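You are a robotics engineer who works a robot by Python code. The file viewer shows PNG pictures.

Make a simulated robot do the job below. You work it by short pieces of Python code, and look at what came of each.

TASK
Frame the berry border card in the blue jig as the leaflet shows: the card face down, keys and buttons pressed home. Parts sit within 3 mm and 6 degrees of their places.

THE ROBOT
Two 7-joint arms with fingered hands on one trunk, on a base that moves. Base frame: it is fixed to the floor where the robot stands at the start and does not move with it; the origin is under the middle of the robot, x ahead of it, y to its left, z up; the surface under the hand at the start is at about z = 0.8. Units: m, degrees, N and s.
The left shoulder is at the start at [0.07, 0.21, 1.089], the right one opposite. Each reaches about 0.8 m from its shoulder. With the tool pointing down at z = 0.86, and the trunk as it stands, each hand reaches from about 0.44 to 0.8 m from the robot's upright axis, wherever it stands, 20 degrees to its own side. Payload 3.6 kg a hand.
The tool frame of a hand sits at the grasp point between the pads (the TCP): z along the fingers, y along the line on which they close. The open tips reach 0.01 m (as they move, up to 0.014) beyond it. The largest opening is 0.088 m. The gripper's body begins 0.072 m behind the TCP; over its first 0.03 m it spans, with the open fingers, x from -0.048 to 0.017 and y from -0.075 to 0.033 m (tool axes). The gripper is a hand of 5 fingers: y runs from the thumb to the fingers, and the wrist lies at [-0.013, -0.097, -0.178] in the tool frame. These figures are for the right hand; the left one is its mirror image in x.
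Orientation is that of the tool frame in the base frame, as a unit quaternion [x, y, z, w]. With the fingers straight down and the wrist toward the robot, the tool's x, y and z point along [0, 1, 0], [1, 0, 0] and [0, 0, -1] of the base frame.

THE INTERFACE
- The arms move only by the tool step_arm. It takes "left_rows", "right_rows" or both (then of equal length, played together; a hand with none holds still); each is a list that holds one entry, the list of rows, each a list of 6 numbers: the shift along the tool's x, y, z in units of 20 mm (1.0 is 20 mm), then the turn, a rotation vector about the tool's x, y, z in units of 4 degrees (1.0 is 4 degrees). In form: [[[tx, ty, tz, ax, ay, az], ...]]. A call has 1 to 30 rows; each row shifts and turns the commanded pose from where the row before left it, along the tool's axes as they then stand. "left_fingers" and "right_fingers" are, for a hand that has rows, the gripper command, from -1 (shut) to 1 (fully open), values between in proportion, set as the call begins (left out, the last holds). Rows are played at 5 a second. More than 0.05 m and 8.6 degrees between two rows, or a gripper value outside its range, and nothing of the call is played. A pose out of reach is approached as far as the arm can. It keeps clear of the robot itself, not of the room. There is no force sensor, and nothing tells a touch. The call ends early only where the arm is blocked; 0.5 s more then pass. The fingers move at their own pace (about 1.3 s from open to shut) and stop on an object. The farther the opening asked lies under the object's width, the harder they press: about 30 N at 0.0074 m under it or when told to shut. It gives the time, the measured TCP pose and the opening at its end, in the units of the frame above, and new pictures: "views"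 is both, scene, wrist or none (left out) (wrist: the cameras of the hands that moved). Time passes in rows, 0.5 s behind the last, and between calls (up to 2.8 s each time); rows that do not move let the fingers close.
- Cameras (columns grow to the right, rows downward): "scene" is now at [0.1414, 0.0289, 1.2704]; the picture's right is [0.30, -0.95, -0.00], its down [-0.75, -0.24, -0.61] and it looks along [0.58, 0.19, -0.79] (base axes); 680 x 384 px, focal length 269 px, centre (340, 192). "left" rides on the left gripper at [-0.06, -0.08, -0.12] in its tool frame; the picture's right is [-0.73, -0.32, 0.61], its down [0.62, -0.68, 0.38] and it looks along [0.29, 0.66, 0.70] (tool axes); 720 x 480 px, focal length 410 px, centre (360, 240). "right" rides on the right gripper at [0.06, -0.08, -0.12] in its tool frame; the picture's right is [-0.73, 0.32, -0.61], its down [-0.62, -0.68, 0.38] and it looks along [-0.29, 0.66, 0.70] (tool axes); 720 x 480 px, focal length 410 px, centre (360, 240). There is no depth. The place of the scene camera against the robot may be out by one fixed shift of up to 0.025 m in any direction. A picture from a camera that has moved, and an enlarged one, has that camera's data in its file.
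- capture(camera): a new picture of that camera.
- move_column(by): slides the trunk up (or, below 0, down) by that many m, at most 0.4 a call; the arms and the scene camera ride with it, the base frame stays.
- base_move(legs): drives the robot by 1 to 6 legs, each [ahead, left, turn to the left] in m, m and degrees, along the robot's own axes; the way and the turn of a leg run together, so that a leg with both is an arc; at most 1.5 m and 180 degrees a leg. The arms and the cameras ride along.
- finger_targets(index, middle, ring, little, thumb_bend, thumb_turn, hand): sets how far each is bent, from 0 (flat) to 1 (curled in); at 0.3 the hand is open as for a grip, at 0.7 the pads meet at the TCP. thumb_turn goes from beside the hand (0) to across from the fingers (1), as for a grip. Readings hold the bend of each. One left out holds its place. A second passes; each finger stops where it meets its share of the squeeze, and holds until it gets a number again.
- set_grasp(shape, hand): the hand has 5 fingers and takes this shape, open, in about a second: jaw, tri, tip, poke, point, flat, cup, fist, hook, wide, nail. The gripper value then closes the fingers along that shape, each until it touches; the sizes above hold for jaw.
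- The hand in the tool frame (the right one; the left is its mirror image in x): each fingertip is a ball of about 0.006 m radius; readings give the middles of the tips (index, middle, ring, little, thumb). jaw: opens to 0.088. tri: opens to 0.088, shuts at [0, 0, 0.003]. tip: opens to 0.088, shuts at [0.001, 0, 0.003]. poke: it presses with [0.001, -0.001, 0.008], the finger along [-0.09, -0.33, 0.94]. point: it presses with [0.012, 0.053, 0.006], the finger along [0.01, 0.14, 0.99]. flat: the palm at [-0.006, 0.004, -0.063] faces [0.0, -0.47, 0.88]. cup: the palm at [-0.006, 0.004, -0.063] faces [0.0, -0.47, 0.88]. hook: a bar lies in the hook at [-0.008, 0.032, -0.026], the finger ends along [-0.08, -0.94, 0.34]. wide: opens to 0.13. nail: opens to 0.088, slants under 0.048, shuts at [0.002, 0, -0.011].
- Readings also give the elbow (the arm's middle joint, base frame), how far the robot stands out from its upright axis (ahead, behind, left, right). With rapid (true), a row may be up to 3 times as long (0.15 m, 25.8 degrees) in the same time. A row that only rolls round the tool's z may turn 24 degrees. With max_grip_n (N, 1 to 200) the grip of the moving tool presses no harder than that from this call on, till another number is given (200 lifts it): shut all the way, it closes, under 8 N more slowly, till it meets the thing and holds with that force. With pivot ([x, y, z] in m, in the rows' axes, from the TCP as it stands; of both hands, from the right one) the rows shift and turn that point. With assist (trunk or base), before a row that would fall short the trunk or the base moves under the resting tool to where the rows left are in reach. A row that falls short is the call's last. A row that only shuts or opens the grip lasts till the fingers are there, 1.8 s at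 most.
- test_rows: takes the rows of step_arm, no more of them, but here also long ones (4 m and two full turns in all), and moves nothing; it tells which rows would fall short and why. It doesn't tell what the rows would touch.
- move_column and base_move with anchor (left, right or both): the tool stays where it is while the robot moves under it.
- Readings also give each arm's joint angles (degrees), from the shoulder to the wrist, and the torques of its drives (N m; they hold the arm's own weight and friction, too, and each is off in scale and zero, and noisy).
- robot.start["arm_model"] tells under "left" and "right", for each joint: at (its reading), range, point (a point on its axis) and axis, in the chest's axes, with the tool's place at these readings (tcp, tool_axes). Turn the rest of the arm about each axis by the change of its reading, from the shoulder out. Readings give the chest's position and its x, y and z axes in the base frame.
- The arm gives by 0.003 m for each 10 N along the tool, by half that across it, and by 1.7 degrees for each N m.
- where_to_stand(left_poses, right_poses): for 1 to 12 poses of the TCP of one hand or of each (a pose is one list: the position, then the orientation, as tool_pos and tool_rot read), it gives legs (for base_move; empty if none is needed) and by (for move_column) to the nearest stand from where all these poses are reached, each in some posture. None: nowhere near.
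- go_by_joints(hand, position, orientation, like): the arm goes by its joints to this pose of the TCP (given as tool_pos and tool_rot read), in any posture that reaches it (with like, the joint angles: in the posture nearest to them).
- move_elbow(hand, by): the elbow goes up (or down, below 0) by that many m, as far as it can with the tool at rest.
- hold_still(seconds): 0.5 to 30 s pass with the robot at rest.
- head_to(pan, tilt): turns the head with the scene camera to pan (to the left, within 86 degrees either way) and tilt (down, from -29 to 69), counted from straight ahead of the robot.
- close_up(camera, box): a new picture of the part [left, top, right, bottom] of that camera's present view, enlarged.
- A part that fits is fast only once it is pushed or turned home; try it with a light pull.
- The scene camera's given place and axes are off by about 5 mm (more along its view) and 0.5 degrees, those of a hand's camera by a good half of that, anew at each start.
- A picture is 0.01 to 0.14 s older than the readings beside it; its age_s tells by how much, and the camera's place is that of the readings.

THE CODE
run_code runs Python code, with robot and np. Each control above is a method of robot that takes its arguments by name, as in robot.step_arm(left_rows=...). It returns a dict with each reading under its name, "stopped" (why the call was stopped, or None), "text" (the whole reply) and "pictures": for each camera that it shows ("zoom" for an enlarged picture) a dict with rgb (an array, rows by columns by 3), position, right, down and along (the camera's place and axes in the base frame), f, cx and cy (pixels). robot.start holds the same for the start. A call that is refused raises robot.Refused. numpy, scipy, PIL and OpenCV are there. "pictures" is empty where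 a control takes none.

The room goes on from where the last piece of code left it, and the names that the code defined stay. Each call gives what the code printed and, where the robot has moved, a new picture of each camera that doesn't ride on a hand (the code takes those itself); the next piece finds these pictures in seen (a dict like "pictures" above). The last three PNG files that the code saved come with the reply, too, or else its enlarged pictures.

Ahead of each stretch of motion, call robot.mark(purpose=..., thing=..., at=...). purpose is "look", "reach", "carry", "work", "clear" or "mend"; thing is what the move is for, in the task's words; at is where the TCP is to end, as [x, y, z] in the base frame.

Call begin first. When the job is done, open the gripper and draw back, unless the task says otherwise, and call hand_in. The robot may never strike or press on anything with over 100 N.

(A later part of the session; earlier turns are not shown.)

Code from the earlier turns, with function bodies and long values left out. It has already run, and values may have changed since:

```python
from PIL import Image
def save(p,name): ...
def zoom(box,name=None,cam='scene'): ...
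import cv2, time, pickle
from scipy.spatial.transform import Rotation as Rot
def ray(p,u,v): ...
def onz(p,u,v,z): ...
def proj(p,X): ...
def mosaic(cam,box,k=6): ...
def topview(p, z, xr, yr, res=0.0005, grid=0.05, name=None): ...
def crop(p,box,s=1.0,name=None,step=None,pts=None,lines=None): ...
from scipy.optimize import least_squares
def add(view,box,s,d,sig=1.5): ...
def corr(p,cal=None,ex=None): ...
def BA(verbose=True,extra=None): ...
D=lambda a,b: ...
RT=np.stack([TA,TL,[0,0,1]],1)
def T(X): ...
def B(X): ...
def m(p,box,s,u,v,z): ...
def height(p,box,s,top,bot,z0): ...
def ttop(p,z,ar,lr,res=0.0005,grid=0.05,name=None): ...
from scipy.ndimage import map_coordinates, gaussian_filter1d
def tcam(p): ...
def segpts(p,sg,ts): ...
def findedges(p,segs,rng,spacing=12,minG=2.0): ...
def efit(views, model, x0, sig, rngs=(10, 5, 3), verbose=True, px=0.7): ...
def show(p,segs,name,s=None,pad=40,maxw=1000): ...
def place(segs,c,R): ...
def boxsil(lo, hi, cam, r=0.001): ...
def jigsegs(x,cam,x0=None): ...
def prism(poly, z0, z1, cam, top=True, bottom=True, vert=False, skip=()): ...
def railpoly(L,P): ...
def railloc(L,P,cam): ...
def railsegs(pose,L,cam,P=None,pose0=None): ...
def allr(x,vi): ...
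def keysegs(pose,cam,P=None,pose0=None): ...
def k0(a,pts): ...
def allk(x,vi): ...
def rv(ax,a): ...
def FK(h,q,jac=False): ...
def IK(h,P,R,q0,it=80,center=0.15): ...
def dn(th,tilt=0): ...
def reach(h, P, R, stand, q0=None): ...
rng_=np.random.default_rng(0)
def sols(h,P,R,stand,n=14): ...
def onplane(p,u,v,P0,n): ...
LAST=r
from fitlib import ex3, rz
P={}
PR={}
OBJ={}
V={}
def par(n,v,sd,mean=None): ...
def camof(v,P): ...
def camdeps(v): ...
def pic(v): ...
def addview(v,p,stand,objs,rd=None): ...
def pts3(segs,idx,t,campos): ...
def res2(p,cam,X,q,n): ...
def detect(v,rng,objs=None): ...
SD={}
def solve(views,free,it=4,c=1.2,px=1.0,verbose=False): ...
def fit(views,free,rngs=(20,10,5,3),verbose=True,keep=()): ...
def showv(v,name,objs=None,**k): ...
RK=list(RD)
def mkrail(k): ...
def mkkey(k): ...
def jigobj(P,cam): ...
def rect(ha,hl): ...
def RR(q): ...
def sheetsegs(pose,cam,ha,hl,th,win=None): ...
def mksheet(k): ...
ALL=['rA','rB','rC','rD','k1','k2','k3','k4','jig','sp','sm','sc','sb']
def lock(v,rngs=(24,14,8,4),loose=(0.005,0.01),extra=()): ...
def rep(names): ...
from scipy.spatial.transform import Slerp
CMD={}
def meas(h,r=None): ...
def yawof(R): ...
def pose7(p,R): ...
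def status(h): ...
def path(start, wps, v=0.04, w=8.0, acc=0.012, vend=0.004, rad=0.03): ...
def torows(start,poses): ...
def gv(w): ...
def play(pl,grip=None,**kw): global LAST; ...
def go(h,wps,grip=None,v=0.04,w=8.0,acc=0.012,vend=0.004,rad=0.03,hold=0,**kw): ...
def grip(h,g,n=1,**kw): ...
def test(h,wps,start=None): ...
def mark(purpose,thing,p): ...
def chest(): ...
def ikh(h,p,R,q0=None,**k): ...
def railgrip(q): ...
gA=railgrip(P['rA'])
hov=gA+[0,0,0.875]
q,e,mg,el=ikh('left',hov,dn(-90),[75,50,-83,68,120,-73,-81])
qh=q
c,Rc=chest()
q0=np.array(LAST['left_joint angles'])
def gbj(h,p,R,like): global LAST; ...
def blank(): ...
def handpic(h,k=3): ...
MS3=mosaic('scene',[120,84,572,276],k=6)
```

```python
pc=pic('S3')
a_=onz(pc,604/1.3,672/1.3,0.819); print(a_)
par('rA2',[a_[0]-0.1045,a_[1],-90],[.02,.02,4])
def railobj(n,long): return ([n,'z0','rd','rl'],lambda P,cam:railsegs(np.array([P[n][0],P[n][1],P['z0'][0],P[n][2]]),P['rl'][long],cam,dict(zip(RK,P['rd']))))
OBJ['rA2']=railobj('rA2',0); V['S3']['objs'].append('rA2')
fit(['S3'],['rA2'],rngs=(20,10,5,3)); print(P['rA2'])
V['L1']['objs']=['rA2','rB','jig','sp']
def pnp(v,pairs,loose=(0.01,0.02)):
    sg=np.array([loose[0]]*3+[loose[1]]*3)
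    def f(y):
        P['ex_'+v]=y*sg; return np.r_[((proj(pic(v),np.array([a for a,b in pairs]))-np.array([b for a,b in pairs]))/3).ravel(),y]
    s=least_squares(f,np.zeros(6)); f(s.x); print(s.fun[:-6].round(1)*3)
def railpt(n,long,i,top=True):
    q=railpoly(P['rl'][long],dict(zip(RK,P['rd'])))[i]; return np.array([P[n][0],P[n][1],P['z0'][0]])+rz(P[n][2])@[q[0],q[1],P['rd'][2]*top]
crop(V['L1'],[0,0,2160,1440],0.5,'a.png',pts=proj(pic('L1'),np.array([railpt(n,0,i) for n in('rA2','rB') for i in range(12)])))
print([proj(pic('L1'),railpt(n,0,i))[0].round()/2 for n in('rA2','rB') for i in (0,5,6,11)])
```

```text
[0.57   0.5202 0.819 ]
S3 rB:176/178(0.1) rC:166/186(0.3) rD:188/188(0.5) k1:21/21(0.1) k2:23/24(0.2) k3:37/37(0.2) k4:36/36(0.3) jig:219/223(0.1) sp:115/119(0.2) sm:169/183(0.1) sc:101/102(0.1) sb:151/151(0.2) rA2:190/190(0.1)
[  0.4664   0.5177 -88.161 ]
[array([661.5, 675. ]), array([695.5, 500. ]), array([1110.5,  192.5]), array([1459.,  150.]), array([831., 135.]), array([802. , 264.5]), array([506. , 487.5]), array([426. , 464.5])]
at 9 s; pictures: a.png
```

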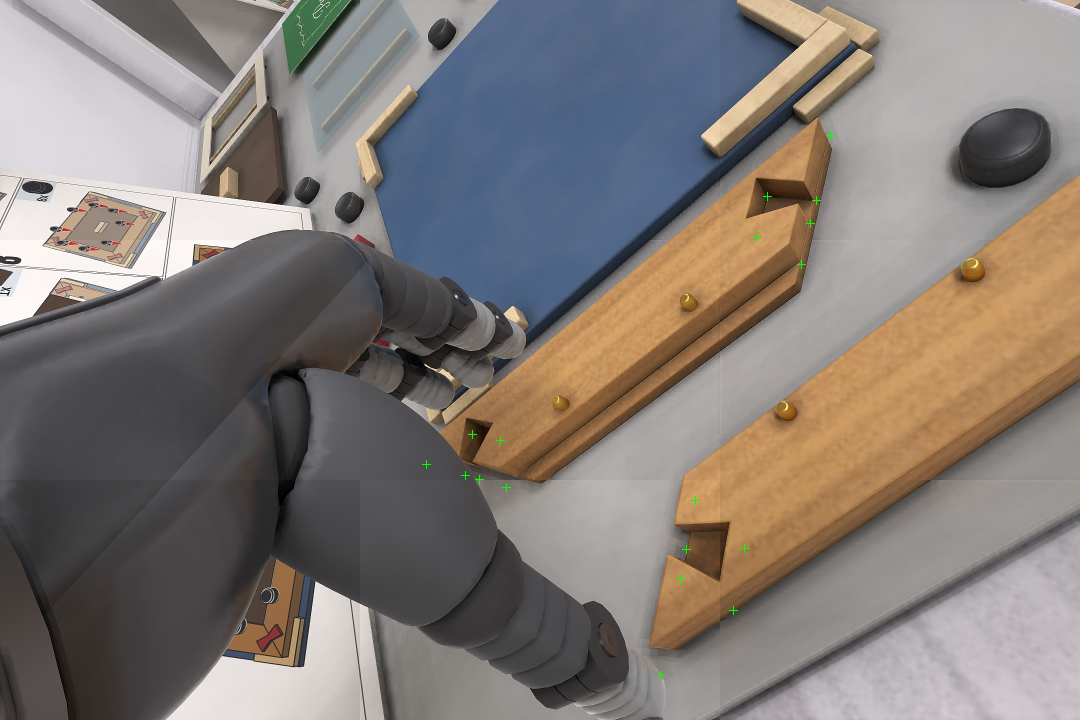

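```python
pnp('L1',[(railpt('rA2',0,0),(649*2,648*2)),(railpt('rA2',0,5),(684*2,474*2)),(railpt('rA2',0,2),(720*2,580*2)),(railpt('rA2',0,3),(729*2,522*2)),(railpt('rB',0,0),(819*2,118*2)),(railpt('rB',0,5),(787*2,245*2)),(railpt('rB',0,2),(757*2,178*2)),(railpt('rB',0,3),(747*2,219*2)),(railpt('rB',0,8),(492*2,423*2)),(railpt('rB',0,9),(467*2,418*2))])
lock('L1',rngs=(10,6,4,3),loose=(0.01,0.02))
FREE=[f for f in P if f!='g1']
solve(list(V),FREE,it=4); fit(list(V),FREE,rngs=(4,3)); rep(FREE)
```

```text
[-0.6 -3.3 -0.9  3.  -0.9  2.7  2.4 -0.9 -0.9 -0.6  4.2 -2.4 -1.5  1.8 -2.1  0.6  2.1 -0.3 -1.8 -0.3]
L1 rA2:160/160(0.6) rB:215/231(0.5) jig:128/150(0.7) sp:14/37(1.7)
  ex [-0.31  6.89 -3.25] [ 0.14 -0.43  0.14]
S0 rA:172/174(0.1) rB:145/145(0.1) rC:171/183(0.3) rD:216/216(0.3) k1:21/21(0.4) k2:25/25(0.1) k3:36/37(0.4) k4:35/35(0.2) jig:214/225(0.2) sp:108/114(0.3) sm:173/187(0.1) sc:122/122(0.3) sb:134/134(0.2)
L0 k1:58/59(0.3) k2:65/65(0.3) jig:157/162(0.3) sp:88/88(0.8) sm:52/52(0.4) sb:218/230(0.5)
R0 sp:63/66(0.5) sm:293/294(0.1) sc:155/155(0.2) sb:158/172(0.4)
S1 rA:114/114(0.1) rB:105/110(0.1) rC:86/96(0.3) k1:18/18(0.3) k2:23/24(0.1) k3:23/23(0.1) k4:48/48(0.2) jig:199/200(0.1) sp:82/83(0.2) sb:107/107(0.2)
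S2 rA:170/170(0.1) rB:172/173(0.2) rC:168/177(0.2) rD:219/220(0.3) k1:21/22(0.3) k2:23/23(0.1) k3:39/39(0.1) k4:31/31(0.2) jig:221/225(0.1) sp:115/119(0.2) sm:155/184(0.1) sc:127/127(0.2) sb:149/149(0.2)
L1 rA2:166/167(0.2) rB:249/252(0.2) jig:153/162(0.2) sp:58/58(0.4)
S3 rB:168/171(0.1) rC:165/175(0.2) rD:188/188(0.4) k1:23/24(0.2) k2:23/24(0.1) k3:38/38(0.1) k4:36/36(0.3) jig:218/222(0.1) sp:119/119(0.2) sm:169/183(0.1) sc:102/102(0.1) sb:151/151(0.2) rA2:186/186(0.1)
z0 [0.8081] sd [0.0018]
rd [0.0362 0.0423 0.0178 0.0059 0.0313 0.0044 0.0085 0.0175] sd [0.0001 0.0001 0.0001 0.0001 0.0001 0.     0.0001 0.0001]
rl [0.2065 0.2509] sd [0.0004 0.0005]
kd [0.0171 0.0079 0.0039 0.014 ] sd [0.     0.     0.     0.0001]
rA [  0.5418   0.5044 -89.9805] sd [0.0006 0.0005 0.1528]
rB [ 0.5265  0.3976 88.7937] sd [0.0005 0.0005 0.1486]
rC [ 0.436  -0.052  -3.8458] sd [0.0013 0.0011 0.1478]
rD [  0.3995  -0.1462 180.0859] sd [0.0016 0.0013 0.1477]
k1 [  0.6608   0.2852 -23.3211] sd [0.0007 0.0007 0.2367]
k2 [ 0.6452  0.2211 98.2836] sd [0.0008 0.0008 0.217 ]
k3 [ 0.3631  0.3211 88.7226] sd [0.0006 0.0006 0.2417]
k4 [ 0.3921  0.0126 52.6185] sd [0.0012 0.001  0.2322]
jig [0.507  0.2364 0.0811] sd [0.0007 0.0006 0.1465]
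jd [0.1038 0.1259 0.0081 0.0156 0.0106 0.0507 0.0008] sd [0.0002 0.0002 0.0001 0.0001 0.0001 0.0001 0.0002]
sd [0.0661 0.0883 0.0068 0.0491 0.0712] sd [0.0001 0.0002 0.0001 0.0001 0.0002]
sp [ 0.6027 -0.0596  0.0785] sd [0.0014 0.0011 0.1486]
thp [0.0017] sd [0.0001]
sm [ 0.7977 -0.2808  0.0804] sd [0.002  0.0017 0.1495]
thm [0.0015] sd [0.0001]
sc [ 0.6232 -0.2805  0.1003] sd [0.0019 0.0015 0.1494]
thc [0.0011] sd [0.0001]
sb [ 0.7834 -0.0592  0.0785] sd [0.0015 0.0013 0.1485]
thb [0.0064] sd [0.0001]
cal_left [2.38 0.21 0.79] [-0.086  0.209 -0.058] sd [1.1  0.82 1.24] [0.1   0.081 0.11 ]
cal_right [-0.57  1.5  -7.76] [ 0.058 -0.095 -0.171] sd [1.2  1.01 1.38] [0.117 0.101 0.121]
cal_scene [ 3.38  0.68 -1.77] [ 0.362 -0.089  0.212] sd [0.79 2.99 3.4 ] [0.048 0.1   0.116]
shift [ 0.0052 -0.011  -0.0001] sd [0.0012 0.0014 0.0048]
g0 [ 1.94 -0.54  0.06] [-0.008  0.014  0.011] sd [0.97 0.94 0.24] [0.041 0.037 0.067]
ex_S0 [ 0.02  0.07 -0.11] [ 0.017 -0.01   0.012] sd [0.29 0.29 0.23] [0.05  0.05  0.055]
ex_L0 [ 0.04 -0.08  0.12] [-0.081  0.03   0.014] sd [0.3  0.3  0.29] [0.065 0.065 0.068]
ex_R0 [-0.07  0.03  0.03] [-0.002  0.01   0.027] sd [0.3 0.3 0.3] [0.081 0.081 0.082]
ex_S1 [ 0.02 -0.02  0.02] [ 0.046  0.026 -0.01 ] sd [0.3  0.3  0.23] [0.053 0.05  0.055]
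ex_S2 [-0.05 -0.06  0.05] [-0.025  0.011  0.002] sd [0.22 0.22 0.2 ] [0.047 0.046 0.054]
ex_L1 [ 0.03  0.07 -0.16] [ 0.014 -0.064 -0.012] sd [0.3  0.3  0.29] [0.064 0.064 0.069]
ex_S3 [ 0.02 -0.    0.05] [-0.03   0.015 -0.001] sd [0.22 0.22 0.21] [0.048 0.046 0.054]
rA2 [  0.463    0.5145 -88.1432] sd [0.0006 0.0005 0.1486]
at 9 s; pictures: none, as the robot has not moved
```

```python
def camof(v,P):
    p=V[v]; c=P['cal_'+p['cam']]; e=P['ex_'+v]; g=P['g%d'%p['stand']]
    R=p['R0']; pos=p['p0']+R@c[:3]+e[:3]
    if p['cam']=='scene': pos=pos+p['Rch']@P['shift']
    R=ex3(e[3:])@R@ex3(c[3:]); Rg=ex3(g[3:]); o=p['org']
    return o+Rg@(pos-o)+g[:3],Rg@R,1+P['f_'+p['cam']][0]
def camdeps(v): return ['cal_'+V[v]['cam'],'f_'+V[v]['cam'],'ex_'+v,'g%d'%V[v]['stand']]+(['shift'] if V[v]['cam']=='scene' else [])
def pic(v):
    pos,R,k=camof(v,P); p=V[v]
    return dict(rgb=p['rgb'],f=p['f']*k,cx=p['cx'],cy=p['cy'],position=pos,right=R[:,0],down=R[:,1],along=R[:,2])
def res2(p,cam,X,q,n):
    Y=(X-cam[0])@cam[1]; f=p['f']*cam[2]; return (p['cx']+f*Y[:,0]/Y[:,2]-q[:,0])*n[:,0]+(p['cy']+f*Y[:,1]/Y[:,2]-q[:,1])*n[:,1]
for c in('scene','left','right'): par('f_'+c,[0.],0.01)
FREE=[f for f in P if f!='g1']
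solve(list(V),FREE,it=4); fit(list(V),FREE,rngs=(4,3)); rep(['z0','rd','rl','kd','jd','sd','cal_left','cal_right','cal_scene','shift','g0','f_scene','f_left','f_right'])
def tips(h,rd=None):
    rd=rd or LAST; p,R=meas(h,rd); return p+np.array(rd[h+'_fingertips'])@R.T
def drawtips(v,h,name,s=1,pad=120):
    pc=pic(v); X=tips(h,V[v]['rd']); uv=proj(pc,X); im=pc['rgb'].copy()
    for x,q in zip(X,uv): cv2.circle(im,(int(q[0]*16),int(q[1]*16)),int(16*0.006*pc['f']/((x-pc['position'])@pc['along'])),(0,255,0),1,cv2.LINE_AA,4)
    crop(dict(rgb=im),[uv[:,0].min()-pad,uv[:,1].min()-pad,uv[:,0].max()+pad,uv[:,1].max()+pad],s,name)
drawtips('S3','left','a.png',2,60); drawtips('L1','left','b.png',1); drawtips('R0','right','c.png',0.5,200)
```

```text
S0 rA:174/176(0.1) rB:142/142(0.1) rC:168/179(0.3) rD:215/215(0.3) k1:20/20(0.4) k2:24/24(0.1) k3:35/36(0.4) k4:34/34(0.2) jig:213/224(0.2) sp:108/114(0.3) sm:171/184(0.1) sc:118/118(0.3) sb:135/135(0.2)
L0 k1:61/62(0.3) k2:68/68(0.2) jig:158/162(0.3) sp:86/86(0.8) sm:52/52(0.3) sb:207/213(0.5)
R0 sp:63/68(0.5) sm:297/298(0.1) sc:154/154(0.2) sb:159/176(0.4)
S1 rA:113/113(0.1) rB:108/111(0.1) rC:87/100(0.3) k1:19/19(0.3) k2:23/24(0.1) k3:24/24(0.1) k4:46/46(0.1) jig:194/195(0.1) sp:84/85(0.2) sb:105/105(0.2)
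S2 rA:169/169(0.1) rB:177/179(0.2) rC:170/180(0.2) rD:218/219(0.3) k1:21/21(0.3) k2:24/24(0.1) k3:41/41(0.1) k4:35/35(0.2) jig:220/224(0.1) sp:114/118(0.2) sm:155/184(0.1) sc:127/127(0.2) sb:153/153(0.2)
L1 rA2:175/176(0.2) rB:243/245(0.1) jig:156/165(0.2) sp:53/53(0.4)
S3 rB:178/180(0.1) rC:167/178(0.3) rD:189/189(0.4) k1:22/23(0.2) k2:24/24(0.1) k3:36/36(0.1) k4:36/36(0.3) jig:219/223(0.1) sp:120/120(0.2) sm:170/184(0.1) sc:104/104(0.1) sb:146/146(0.2) rA2:185/185(0.1)
z0 [0.808] sd [0.0018]
rd [0.0362 0.0423 0.0178 0.006  0.0313 0.0044 0.0085 0.0175] sd [0.0001 0.0001 0.0001 0.0001 0.0001 0.     0.     0.0001]
rl [0.2066 0.251 ] sd [0.0004 0.0005]
kd [0.0171 0.0079 0.0039 0.014 ] sd [0.     0.     0.     0.0001]
jd [0.1038 0.1259 0.0081 0.0156 0.0106 0.0507 0.0008] sd [0.0002 0.0003 0.0001 0.0001 0.0001 0.0001 0.0002]
sd [0.0661 0.0883 0.0068 0.0491 0.0713] sd [0.0001 0.0002 0.0001 0.0001 0.0002]
cal_left [2.37 0.25 0.82] [-0.082  0.215 -0.061] sd [1.1  0.83 1.27] [0.101 0.082 0.11 ]
cal_right [-0.43  1.46 -7.53] [ 0.046 -0.099 -0.171] sd [1.21 1.02 1.43] [0.117 0.101 0.121]
cal_scene [ 3.38  0.68 -1.74] [ 0.359 -0.086  0.215] sd [0.79 2.99 3.41] [0.049 0.1   0.116]
shift [ 0.0051 -0.011   0.0001] sd [0.0013 0.0014 0.0048]
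g0 [ 1.93 -0.63  0.06] [-0.008  0.015  0.01 ] sd [0.97 0.96 0.25] [0.041 0.038 0.067]
f_scene [0.0001] sd [0.0009]
f_left [-0.0002] sd [0.0009]
f_right [-0.0007] sd [0.0012]
at 9 s; pictures: a.png, b.png, c.png
```

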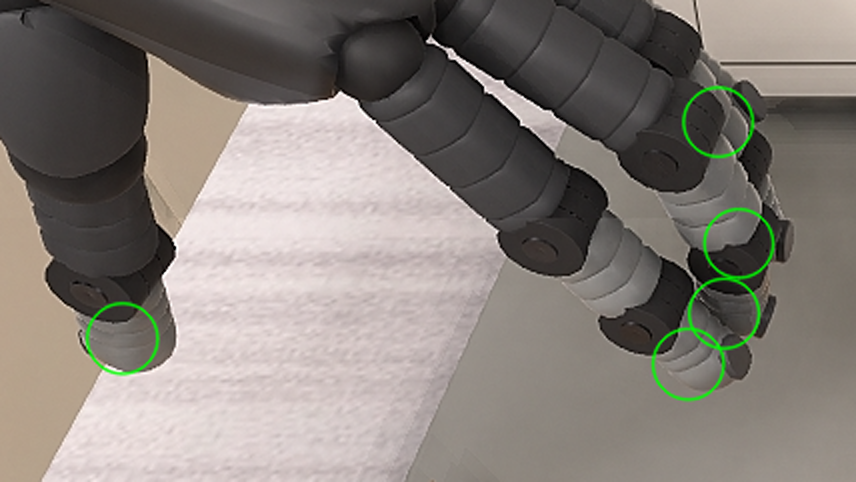

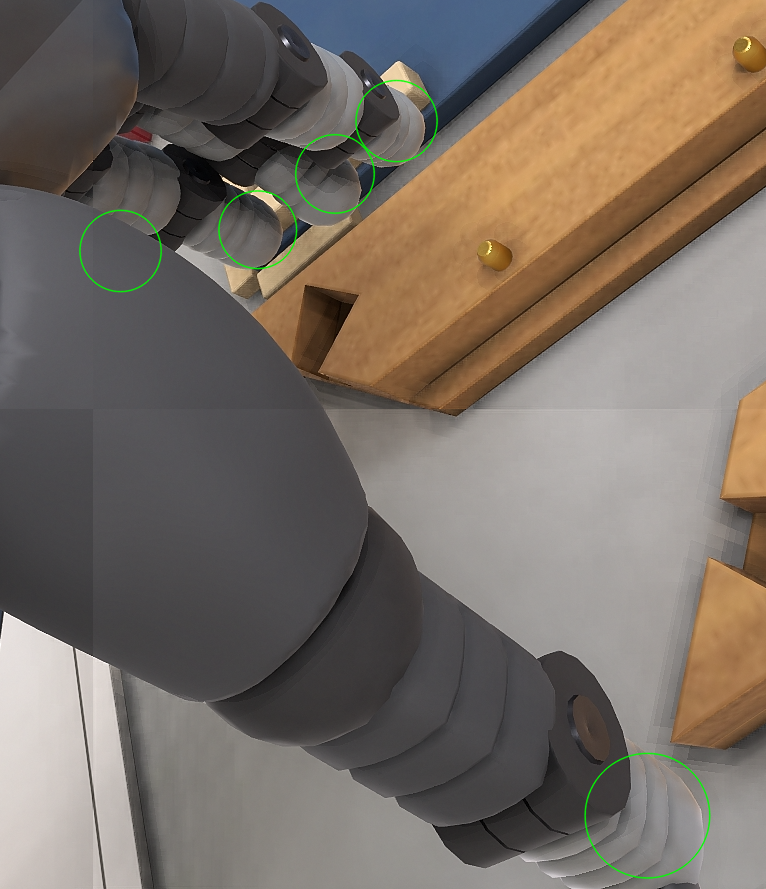

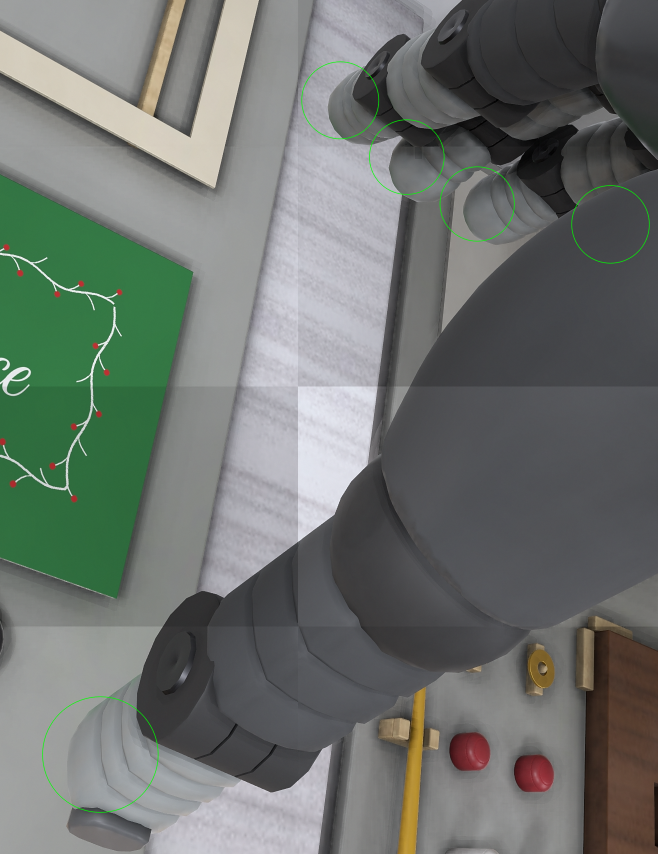

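```python
for c in('scene','left','right'): par('f_'+c,[0.],1e-5)
def railgrip(q): return np.array([q[0],q[1],0])+rz(q[2])@[P['rd'][0]/2,0,0]
gA=railgrip(P['rA2']); thA=P['rA2'][2]; print(gA,thA)
test('left',[(gA+[0,0,0.855],dn(thA)),(gA+[0,0,0.825],dn(thA))])
mark('reach','left short rail',gA+[0,0,0.825])
go('left',[(gA+[0.01,0,0.875],dn(thA)),(gA+[0,0,0.853],dn(thA))],grip=gv(0.056))
print(LAST['left_fingertips'])
addview('L2',handpic('left'),1,['rA2','rB','jig'])
lock('L2',rngs=(16,8,4,3),loose=(0.003,0.005))
showv('L2','a.png',maxw=1100)
```

```text
[0.4636 0.4964 0.    ] -88.14322872952523
every row is in reach
left fingertips at the last pose, as now bent (base frame): [[0.348, 0.539, 0.823], [0.362, 0.542, 0.822], [0.375, 0.546, 0.825], [0.387, 0.551, 0.841], [0.327, 0.636, 0.824]]
left t 11.1 pos [0.4634 0.4976 0.8532] yaw -88.30 err mm [-0.1  1.2  0.2] deg [-0.01 -0.11 -0.15] w 0.0596 q [81.9, 70.5, -89.5, 97.1, 121.2, -67.7, -70.9] stopped None
[[-0.0058, 0.0334, 0.0034], [0.0095, 0.0346, 0.0036], [0.023, 0.0339, 0.0001], [0.0353, 0.0366, -0.0112], [0.0006, -0.0353, 0.0029]]
L2 rA2:174/178(0.3) rB:108/128(0.2) jig:131/134(0.2)
  ex [-0.35  0.82 -0.2 ] [ 0.04 -0.09  0.04]
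at 11 s; pictures: scene, a.png
```

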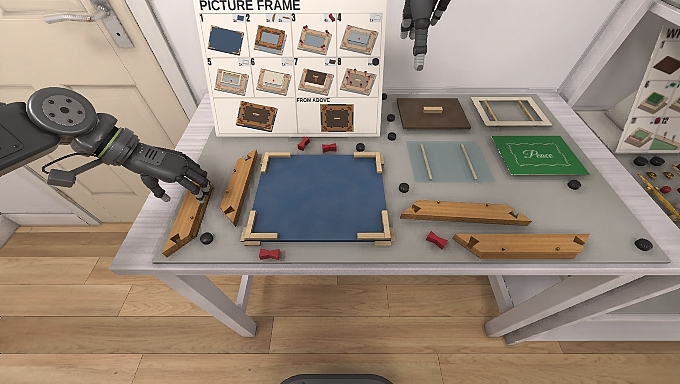

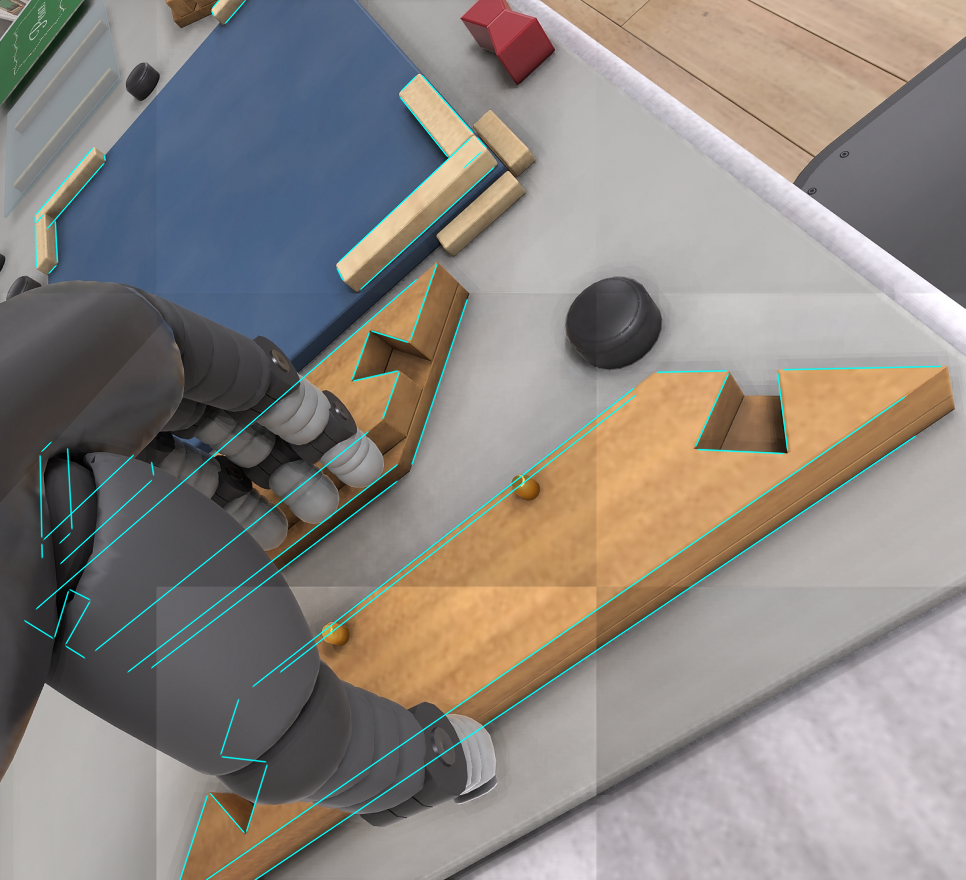

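```python
def recal(show=('z0','cal_left','cal_right','shift')):
    FREE=[f for f in P if PR[f][1].max()>2e-5]
    solve(list(V),FREE,it=3); rep(show)
recal(); Z0=P['z0'][0]
gA=railgrip(P['rA2']); thA=P['rA2'][2]; print(gA,thA,Z0)
go('left',[(gA+[0,-0.0007,Z0+0.0172],dn(thA))],v=0.015)
grip('left',gv(0.030),max_grip_n=20)
print(LAST['left_fingertips'],LAST['left_bend'])
pL=handpic('left',2); crop(pL,[0,0,1440,960],0.7,'a.png')
```

```text
z0 [0.8082] sd [0.0017]
cal_left [2.67 0.11 0.69] [-0.158  0.166 -0.115] sd [1.08 0.79 1.23] [0.088 0.069 0.098]
cal_right [-0.44  1.25 -7.43] [ 0.102 -0.131 -0.224] sd [1.18 0.98 1.36] [0.112 0.099 0.115]
shift [ 0.0058 -0.0117 -0.0001] sd [0.0011 0.0012 0.0048]
[0.4635 0.4961 0.    ] -88.02338584196235 0.8082212793973447
left t 12.2 pos [0.4638 0.4953 0.8259] yaw -88.30 err mm [ 0.3 -0.2  0.5] deg [ 0.    0.   -0.27] w 0.0596 q [78.4, 69.6, -90.0, 95.9, 120.6, -64.8, -73.2] stopped None
left t 13.7 pos [0.4637 0.4951 0.826 ] yaw -88.30 err mm [ 0.2 -0.4  0.6] deg [-0.01 -0.11 -0.27] w 0.0285 q [78.4, 69.6, -90.0, 95.9, 120.6, -64.8, -73.2] stopped None
[[-0.0053, 0.0199, 0.0043], [0.0088, 0.0211, 0.0038], [0.0229, 0.0198, -0.0009], [0.0357, 0.0158, -0.0096], [-0.002, -0.0239, 0.0029]] [0.57, 0.57, 0.57, 0.63, 0.55, 1.0]
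at 14 s; pictures: scene, a.png
```

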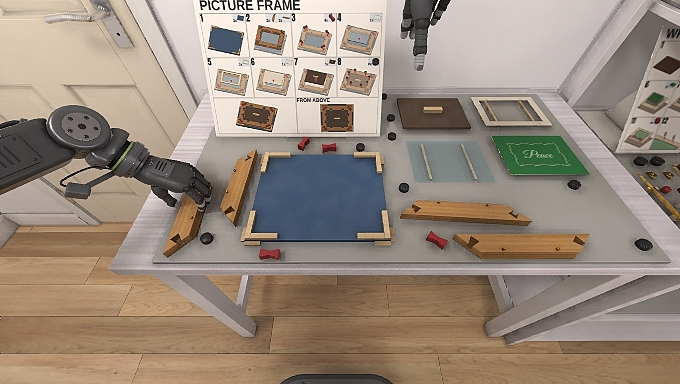

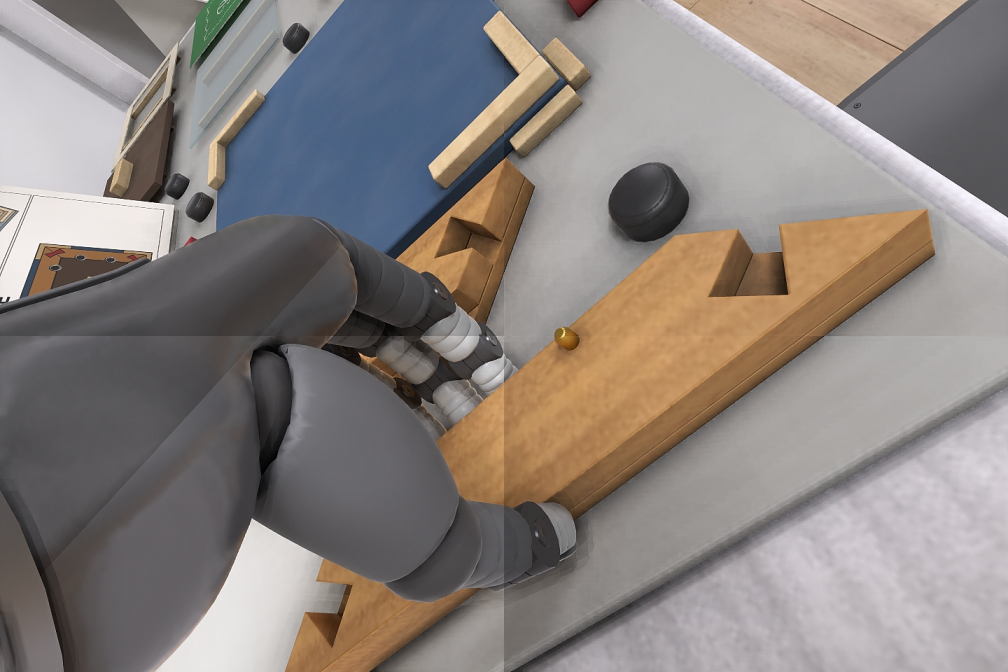

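```python
def jigpt(a,l,z=0): return np.array([P['jig'][0],P['jig'][1],P['z0'][0]+P['jd'][2]])+rz(P['jig'][2])@[a,l,z]
def railgoal(k,inset=0.0003):
    ha,hl=P['jd'][0]+0.0003-inset,P['jd'][1]+0.0003-inset
    a,l,y={'A':(0,hl,-90),'B':(0,-hl,90),'C':(-ha,0,0),'D':(ha,0,180)}[k]
    return jigpt(a,l),rz(P['jig'][2]+y)
def toolfor(goal,inh):  # inh: object pose in the tool frame
    R=goal[1]@inh[1].T; return goal[0]-R@inh[0],R
def inhand(tool,obj): return tool[1].T@(obj[0]-tool[0]),tool[1].T@obj[1]
def objof(tool,inh): return tool[0]+tool[1]@inh[0],tool[1]@inh[1]
def p6(o):
    y=np.degrees(np.arctan2(o[1][1,0],o[1][0,0])); v=np.degrees(Rot.from_matrix(rz(y).T@o[1]).as_rotvec()); return np.r_[o[0],y+v[2],v[0],v[1]]
def o6(q): return np.array(q[:3]),RR(q)
def up(t,dz,dx=(0,0,0)): return t[0]+[0,0,dz]+np.array(dx),t[1]
NV=[10]
def scenepic(Xs,k=6,pad=8):
    p=robot.capture(camera='scene')['pictures']['scene']; p=dict(p,cam='scene'); addview('tmp',p,STAND,[]); uv=proj(pic('tmp'),np.array(Xs)); V.pop('tmp'); P.pop('ex_tmp')
    return mosaic('scene',[int(max(0,uv[:,0].min()-pad)),int(max(0,uv[:,1].min()-pad)),int(min(680,uv[:,0].max()+pad)),int(min(384,uv[:,1].max()+pad))],k)
STAND=1
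def jigbox(): return [jigpt(a,l,z) for a in(-.13,.13) for l in(-.15,.15) for z in(0,.04)]
def look(h,statics,box=None,scene=True,rngs=(10,5,3)):
    NV[0]+=1; vs=[]
    for c in ([h] if isinstance(h,str) else list(h))+(['scene'] if scene else []):
        v='%s%d'%(c[0].upper(),NV[0]); addview(v,scenepic(box or jigbox()) if c=='scene' else handpic(c),STAND,statics); vs.append(v)
        if statics: lock(v,rngs=rngs,loose=(0.001,0.002))
    return vs
def heldrail(n,long): return ([n,'rd','rl'],lambda P,cam:railsegs(P[n],P['rl'][long],cam,dict(zip(RK,P['rd']))))
def fitheld(vs,n,obj,guess,sd=(.003,.003,.003,2,3,3),rngs=(24,12,6,3)):
    par(n,p6(guess),sd); OBJ[n]=obj
    for v in vs: V[v]['objs']=[o for o in V[v]['objs'] if o!=n]+[n]
    for i,g in enumerate(rngs):
        for v in vs: detect(v,g,[n])
        solve(vs,[n],it=3,c=max(1.2,g/3),verbose=i==len(rngs)-1)
    print(n,P[n].round(4),'sd',SD[n].round(4),'vs guess',((P[n]-p6(guess))*[1e3,1e3,1e3,1,1,1]).round(2)); return o6(P[n])
def diff(o,g): print('  off mm',((o[0]-g[0])*1000).round(2),'deg',np.degrees(Rot.from_matrix(o[1]@g[1].T).as_rotvec()).round(2))
INH=inhand(meas('left'),(np.array([P['rA2'][0],P['rA2'][1],Z0]),rz(P['rA2'][2])))
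G=railgoal('A'); tg=toolfor(G,INH); print(G[0],tg[0])
mark('carry','left short rail',tg[0])
c0=CMD['left']; hv=up(tg,0.013,(0,-0.002,0))
go('left',[up(c0,0.045),up(hv,0.024),(hv[0],hv[1],0.012)],v=0.03)
vs=look('left',['jig','rB','rC','k3','k2'])
H=fitheld(vs,'hA',heldrail('hA',0),objof(meas('left'),INH)); diff(H,G)
showv(vs[0],'a.png',objs=['jig','hA']); showv(vs[1],'b.png',objs=['jig','hA'])
```

```text
[0.5068 0.3622 0.8164] [0.507  0.343  0.8341]
left t 16.4 pos [0.5068 0.3398 0.8472] yaw -90.26 err mm [-0.2 -1.2  0.1] deg [ 0.14  0.21 -0.15] w 0.0285 q [82.7, 47.9, -91.2, 93.8, 113.9, -58.8, -53.9] stopped None
L11 jig:126/142(0.6) rB:56/56(0.3) rC:43/46(0.5) k3:33/46(0.8) k2:6/12(1.4)
  ex [-0.28 -0.26 -0.52] [-0.21 -0.08  0.04]
S11 jig:171/178(0.1) rB:138/141(0.3) rC:6/6(0.3) k3:17/17(0.1) k2:23/23(0.1)
  ex [-0.02  0.46  0.06] [-0.07  0.02 -0.01]
L11 jig:127/142(0.5) rB:56/56(0.3) rC:43/46(0.5) k3:34/46(0.9) k2:7/12(1.4) hA:102/134(0.6)
S11 jig:171/178(0.1) rB:138/141(0.3) rC:6/6(0.3) k3:17/17(0.1) k2:23/23(0.1) hA:80/116(0.7)
hA [  0.5078   0.3594   0.8287 -89.7844   1.1182  -4.5787] sd [0.     0.     0.0001 0.0251 0.0367 0.1407] vs guess [ 1.23  0.36 -0.82  0.2   1.33 -4.72]
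  off mm [ 1.02 -2.84 12.29] deg [-4.57 -1.13  0.05]
at 16 s; pictures: scene, a.png, b.png
```

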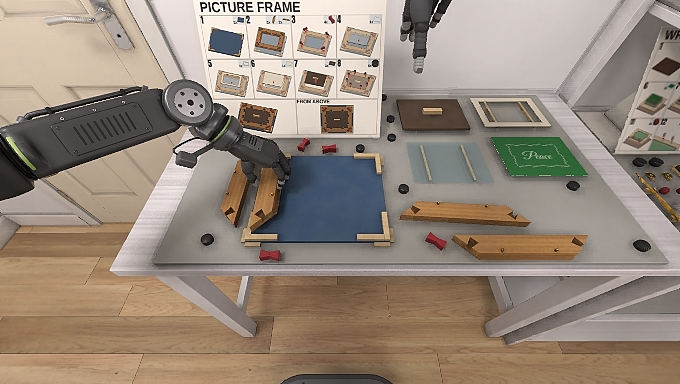

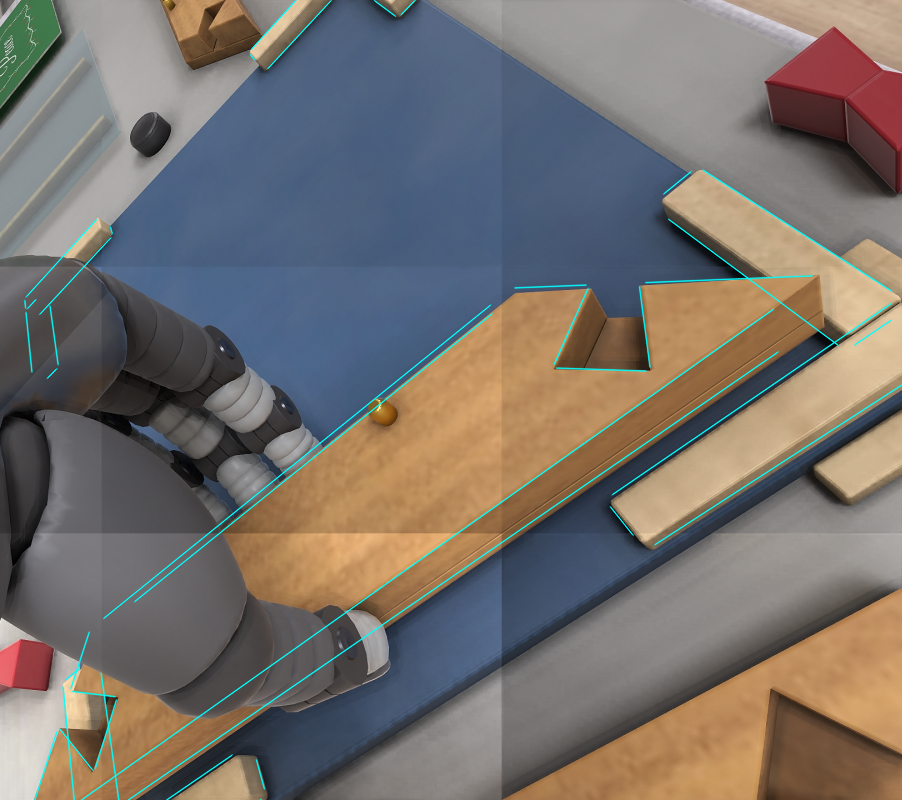

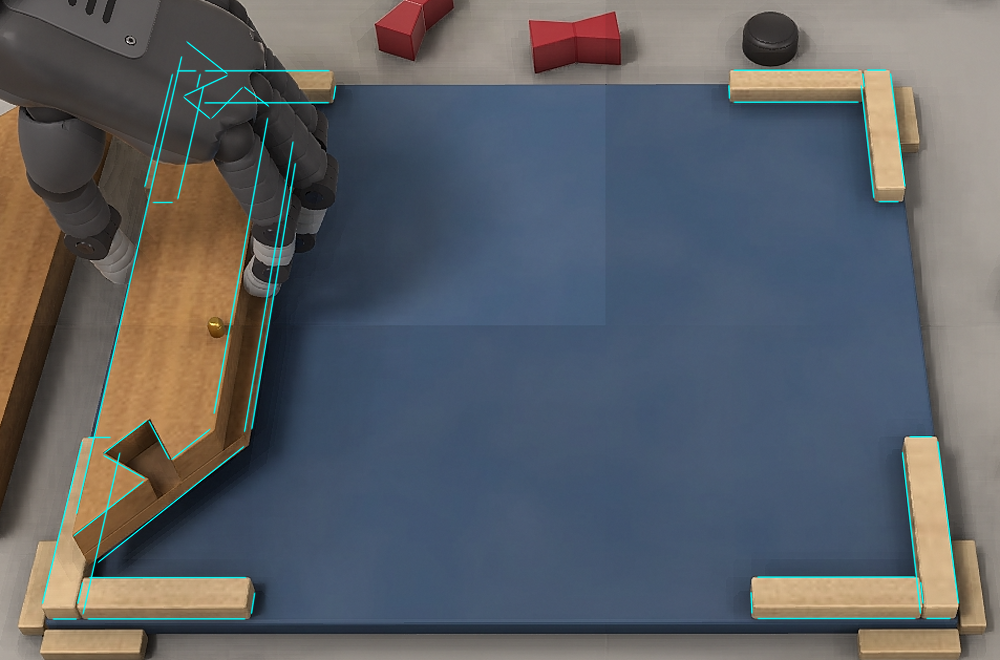

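```python
def profile(v,o,i,t=0.5,R=8):
    pc=pic(v); S=OBJ[o][1](P,pc['position']); sg=S[i]; e=segpts(pc,sg,np.array([0,1.])); d=(e[1]-e[0]);d/=np.linalg.norm(d); n=np.array([-d[1],d[0]]); q=segpts(pc,sg,np.array([t]))[0]
    s=np.arange(-R,R+1); return [int(np.mean([map_coordinates(pc['rgb'][...,0].astype(float),[[(q+n*k+d*w-0.5)[1]],[(q+n*k+d*w-0.5)[0]]],order=1)[0] for w in(-2,0,2)])) for k in s]
pc=pic('S11'); S=OBJ['jig'][1](P,pc['position'])
print([ (i,profile('S11','jig',i)) for i,s in enumerate(S) if s is not None][:3])
crop(V['L11'],[1400,250,2160,1050],1.3,'a.png',lines=[segpts(pic('L11'),s,np.array([0,1.])) for s in OBJ['jig'][1](P,pic('L11')['position']) if s is not None])
crop(V['L11'],[1400,250,2160,1050],1.3,'b.png')
```

```text
[(1, [214, 213, 213, 213, 213, 212, 210, 210, 121, 64, 71, 73, 73, 75, 74, 75, 76]), (2, [52, 51, 50, 49, 48, 47, 46, 41, 90, 123, 119, 117, 169, 200, 188, 200, 201]), (4, [34, 32, 33, 45, 42, 50, 57, 59, 93, 138, 143, 142, 148, 153, 156, 163, 164])]
at 16 s; pictures: a.png, b.png
```

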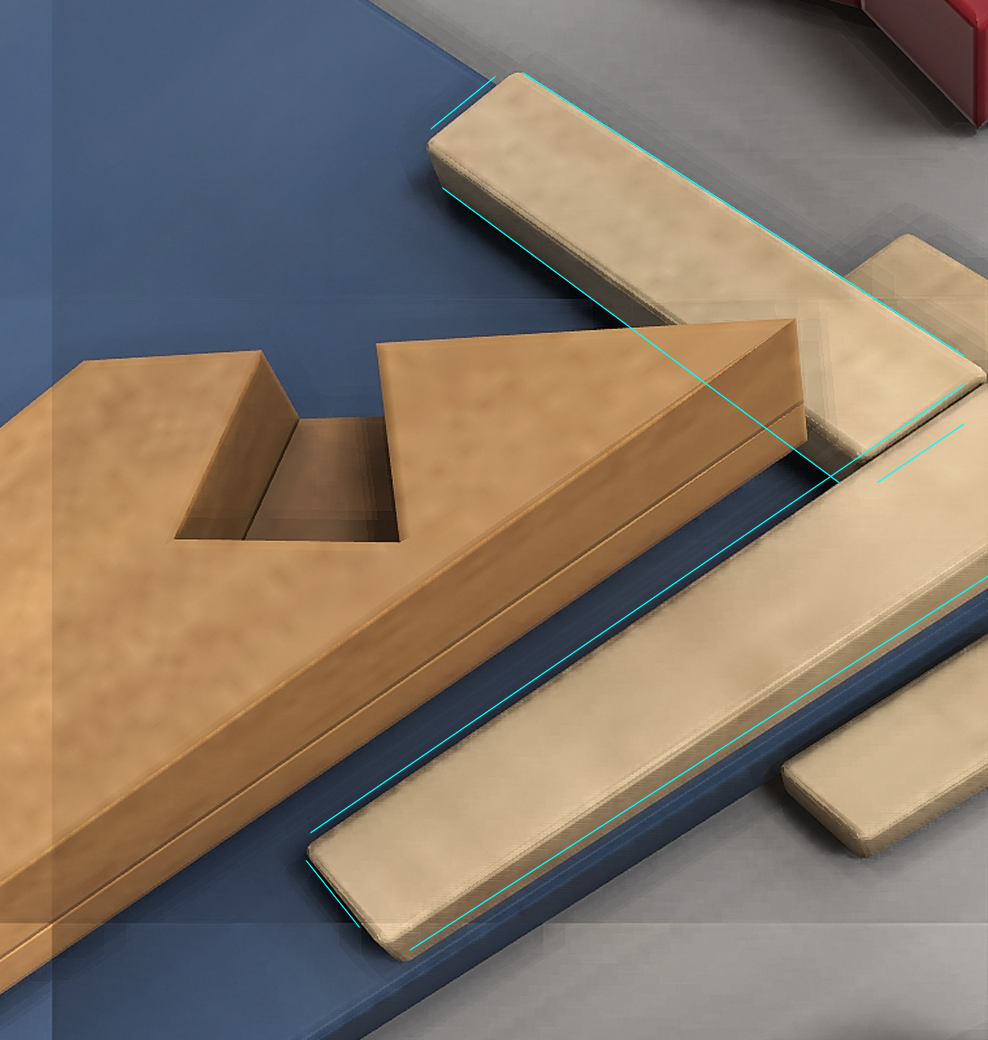

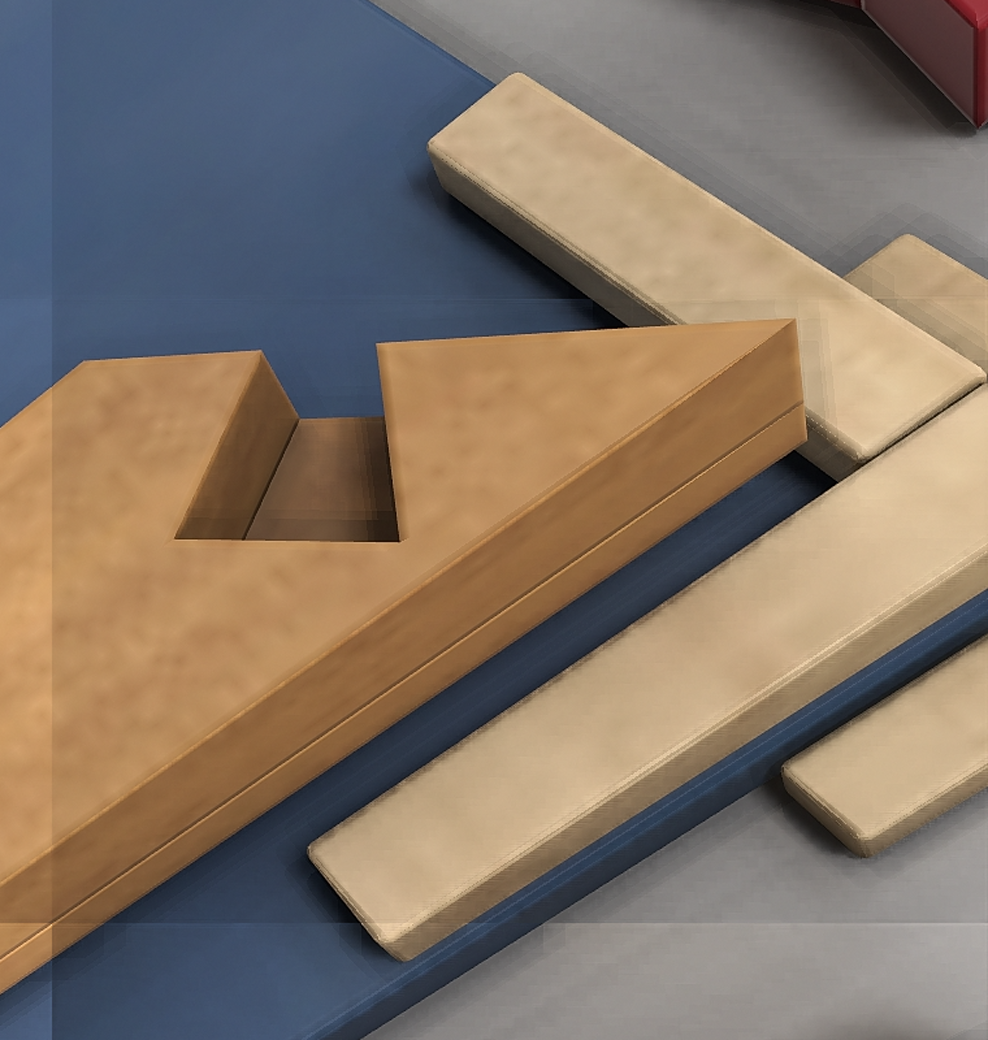

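```python
def colok(kind,c):
    r,g,b=c[...,0]+1,c[...,1]+1,c[...,2]+1
    if kind=='wood': return (r/b>1.55)&(g/b>1.15)&(r/g<1.9)
    if kind=='beige': return (r/b>1.17)&(r/b<1.9)&(r/g<1.33)
    if kind=='red': return (r/g>1.8)&(r/b>1.5)
    if kind=='black': return (np.maximum(r,b)<95)&(r/b<1.35)&(r/b>0.7)
    if kind=='brass': return (g/b>1.5)
    return np.ones(r.shape,bool)
def kindof(o):
    if len(OBJ[o])>3: return OBJ[o][3]
    if o=='jig': return 'beige'
    if 'rd' in OBJ[o][0]: return 'wood'
    if 'kd' in OBJ[o][0]: return 'red'
    return None
def cands(v,o,rng,K=4,spacing=12):
    pc=pic(v); im=pc['rgb']; S=OBJ[o][1](P,pc['position']); kind=kindof(o); minG=OBJ[o][2] if len(OBJ[o])>2 else 2.0
    I=[];TT=[];Q0=[];NN=[];OF=[];ST=[]
    for i,sg in enumerate(S):
        if sg is None or min((np.array(sg[0])-pc['position'])@pc['along'],(np.array(sg[1])-pc['position'])@pc['along'])<0.03: continue
        e=segpts(pc,sg,np.array([0,1.])); L=np.linalg.norm(e[1]-e[0])
        if L<5 or L>8000: continue
        n=int(min(max(2 if L>14 else 1,L//spacing),24)); ts=(np.arange(n)+0.5)/n; Pp=segpts(pc,sg,ts)
        d=(e[1]-e[0])/L; nn=np.array([-d[1],d[0]]); s=np.arange(-rng-4,rng+4.01,0.5); w=np.linspace(-1,1,5)*min(4,L/n/2.5)
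        Q=Pp[:,None,None,:]+s[None,:,None,None]*nn+w[None,None,:,None]*d-0.5
        ok=(Q[...,0].min((1,2))>0)&(Q[...,1].min((1,2))>0)&(Q[...,0].max((1,2))<im.shape[1]-1)&(Q[...,1].max((1,2))<im.shape[0]-1)
        if not ok.any(): continue
        vv=cv2.remap(im,Q[...,0].reshape(n,-1).astype(np.float32),Q[...,1].reshape(n,-1).astype(np.float32),cv2.INTER_LINEAR).reshape(n,len(s),5,3).astype(float).mean(2)
        g=np.linalg.norm(gaussian_filter1d(vv,1.6,axis=1,order=1),axis=2)*2; co=colok(kind,vv)
        for j in np.nonzero(ok)[0]:
            k=np.arange(8,len(s)-8); k=k[(g[j,k]>minG)&(g[j,k]>=g[j,k-1])&(g[j,k]>g[j,k+1])&(co[j,k-5]|co[j,k+5])]
            if not len(k): continue
            k=k[np.argsort(-g[j,k])[:K]]; of=s[k]+0.25*(g[j,k-1]-g[j,k+1])/(g[j,k-1]-2*g[j,k]+g[j,k+1]-1e-9)
            a=np.full(K,1e3); a[:len(k)]=of; b=np.zeros(K); b[:len(k)]=g[j,k]/(g[j,k]+15)
            I.append(i);TT.append(ts[j]);Q0.append(Pp[j]);NN.append(nn);OF.append(a);ST.append(b)
    return [np.array(x) for x in (I,TT,Q0,NN,OF,ST)] if I else None
def gfit(views,free,objs=None,rng=24,starts=60,verbose=True,sc=1.0):
    off={};n=0
    for f in free: off[f]=n;n+=len(P[f])
    sd=np.concatenate([PR[f][1] for f in free]); mu=np.concatenate([PR[f][0] for f in free])
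    for rd_,(rg,ns) in enumerate([(rng,starts),(max(5,rng//3),max(8,starts//4)),(4,1)]):
        Js=[];Os=[];Ss=[];Ws=[];rec=[]; y0=(np.concatenate([P[f] for f in free])-mu)/sd
        def pert(f,j):
            Q=dict(P); Q[f]=P[f].copy(); Q[f][j]+=PR[f][1][j]*1e-3; return Q
        for v in views:
            p=V[v]; cam=camof(v,P); dc=[(off[f]+j,camof(v,pert(f,j))) for f in camdeps(v) if f in off for j in range(len(P[f]))]
            for o in (objs or p['objs']):
                if o not in p['objs']: continue
                c=cands(v,o,rg)
                if c is None: p['E'].pop(o,None); continue
                idx,t,q,nn,of,stg=c; X=pts3(OBJ[o][1](P,cam[0]),idx,t,cam[0]); J=np.zeros((len(idx),n)); r0=res2(p,cam,X,q,nn)
                for ci,c2 in dc: J[:,ci]=(res2(p,c2,X,q,nn)-r0)/1e-3
                for f in OBJ[o][0]:
                    if f in off:
                        for j in range(len(P[f])): J[:,off[f]+j]=(res2(p,cam,pts3(OBJ[o][1](pert(f,j),cam[0]),idx,t,cam[0]),q,nn)-r0)/1e-3
                Js.append(np.nan_to_num(J));Os.append(of);Ss.append(stg);Ws.append(1/np.maximum(1,np.bincount(idx)[idx]/4)**0.5);rec.append((v,o,idx,t,q,nn))
        if not Js: print('no edges'); return
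        J=np.concatenate(Js);O=np.concatenate(Os);Sg=np.concatenate(Ss);Wt=np.concatenate(Ws); best=None
        for s_ in range(ns):
            d=rng_.normal(size=n)*(s_>0); sp=np.sqrt(np.mean((J@d)**2)); d*=min(1,rg*0.45*rng_.random()**0.5/(sp+1e-9))
            sched=[x for x in ([12,8,6,4,3,2,1.5,1.2,1,1] if s_%2==0 else [4,4,3,2,2,1.5,1.2,1,1]) if x<=max(rg/2,1.5)]
            for sig in sched+[1,1]:
                sig*=sc; r=O-(J@d)[:,None]; w=Sg*np.exp(-0.5*(r/sig)**2); w/=(w.sum(1)+0.08)[:,None]; ws=w.sum(1)*Wt/sig**2
                Hh=np.eye(n)+J.T@(J*ws[:,None]); d=np.linalg.solve(Hh,J.T@((w*np.where(O<900,O,0)).sum(1)*Wt/sig**2)-y0)
            r=O-(J@d)[:,None]; score=(Wt*np.log1p((Sg*np.exp(-0.5*(r/sc)**2)).sum(1)/0.08)).sum()-0.5*((y0+d)**2).sum()
            if best is None or score>best[0]: best=(score,d,Hh)
        d=best[1]
        for f in free: P[f]=P[f]+(d*sd)[off[f]:off[f]+len(P[f])]; SD[f]=(np.sqrt(np.diag(np.linalg.inv(best[2])))*sd)[off[f]:off[f]+len(P[f])]
    r=O-(J@d)[:,None]; k=np.argmin(abs(r)-Sg,1); rr=r[np.arange(len(k)),k]; oo=O[np.arange(len(k)),k]; i0=0; txt=[]
    for v,o,idx,t,q,nn in rec:
        sl=slice(i0,i0+len(idx)); i0+=len(idx); ok=abs(rr[sl])<2.5
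        if ok.any(): V[v]['E'][o]=(idx[ok],t[ok],(q+nn*oo[sl][:,None])[ok],nn[ok])
        else: V[v]['E'].pop(o,None)
        txt.append('%s.%s:%d/%d(%.1f)'%(v,o,(abs(rr[sl])<1.2).sum(),len(idx),np.median(abs(rr[sl]))))
    if verbose: print(' '.join(txt))
def lock(v,rng=14,loose=(0.001,0.002),rngs=None,objs=None):
    old=PR['ex_'+v]; PR['ex_'+v]=(old[0],np.array([loose[0]]*3+[loose[1]]*3))
    gfit([v],['ex_'+v],objs,rng); PR['ex_'+v]=old
    print('  ex',(P['ex_'+v][:3]*1000).round(2),np.degrees(P['ex_'+v][3:]).round(2))
def fitheld(vs,n,obj,guess,sd=(.003,.003,.003,2,3,3),rng=36,starts=200):
    par(n,p6(guess),sd); OBJ[n]=obj
    for v in vs: V[v]['objs']=[o for o in V[v]['objs'] if o!=n]+[n]
    gfit(vs,[n],[n],rng,starts)
    print(n,P[n].round(4),'sd',SD[n].round(4),'vs guess',((P[n]-p6(guess))*[1e3,1e3,1e3,1,1,1]).round(2)); return o6(P[n])
t=time.time()
for v in vs: V[v]['objs'].remove('hA'); V[v]['E'].pop('hA',None); lock(v)
H=fitheld(vs,'hA',heldrail('hA',0),objof(meas('left'),INH)); diff(H,G); print(time.time()-t)
showv(vs[0],'a.png',objs=['jig','hA'])
```

```text
L11.jig:158/159(0.5) L11.rB:37/44(0.9) L11.rC:40/40(0.4) L11.k3:26/44(0.7)
  ex [ 0.29 -1.1   0.12] [-0.07  0.06  0.02]
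S11.jig:150/153(0.1) S11.rB:100/101(0.3) S11.rC:5/5(0.2) S11.k3:13/13(0.2) S11.k2:23/24(0.1)
  ex [-0.01  0.35 -0.14] [-0.06  0.01 -0.01]
L11.hA:149/165(0.2) S11.hA:85/85(0.1)
hA [  0.5081   0.3602   0.8295 -89.7194   1.1415  -0.531 ] sd [0.     0.     0.     0.0234 0.0311 0.1032] vs guess [ 1.48  1.16  0.08  0.26  1.36 -0.67]
  off mm [ 1.27 -2.03 13.18] deg [-0.53 -1.14  0.11]
1.4220890998840332
at 16 s; pictures: a.png
```

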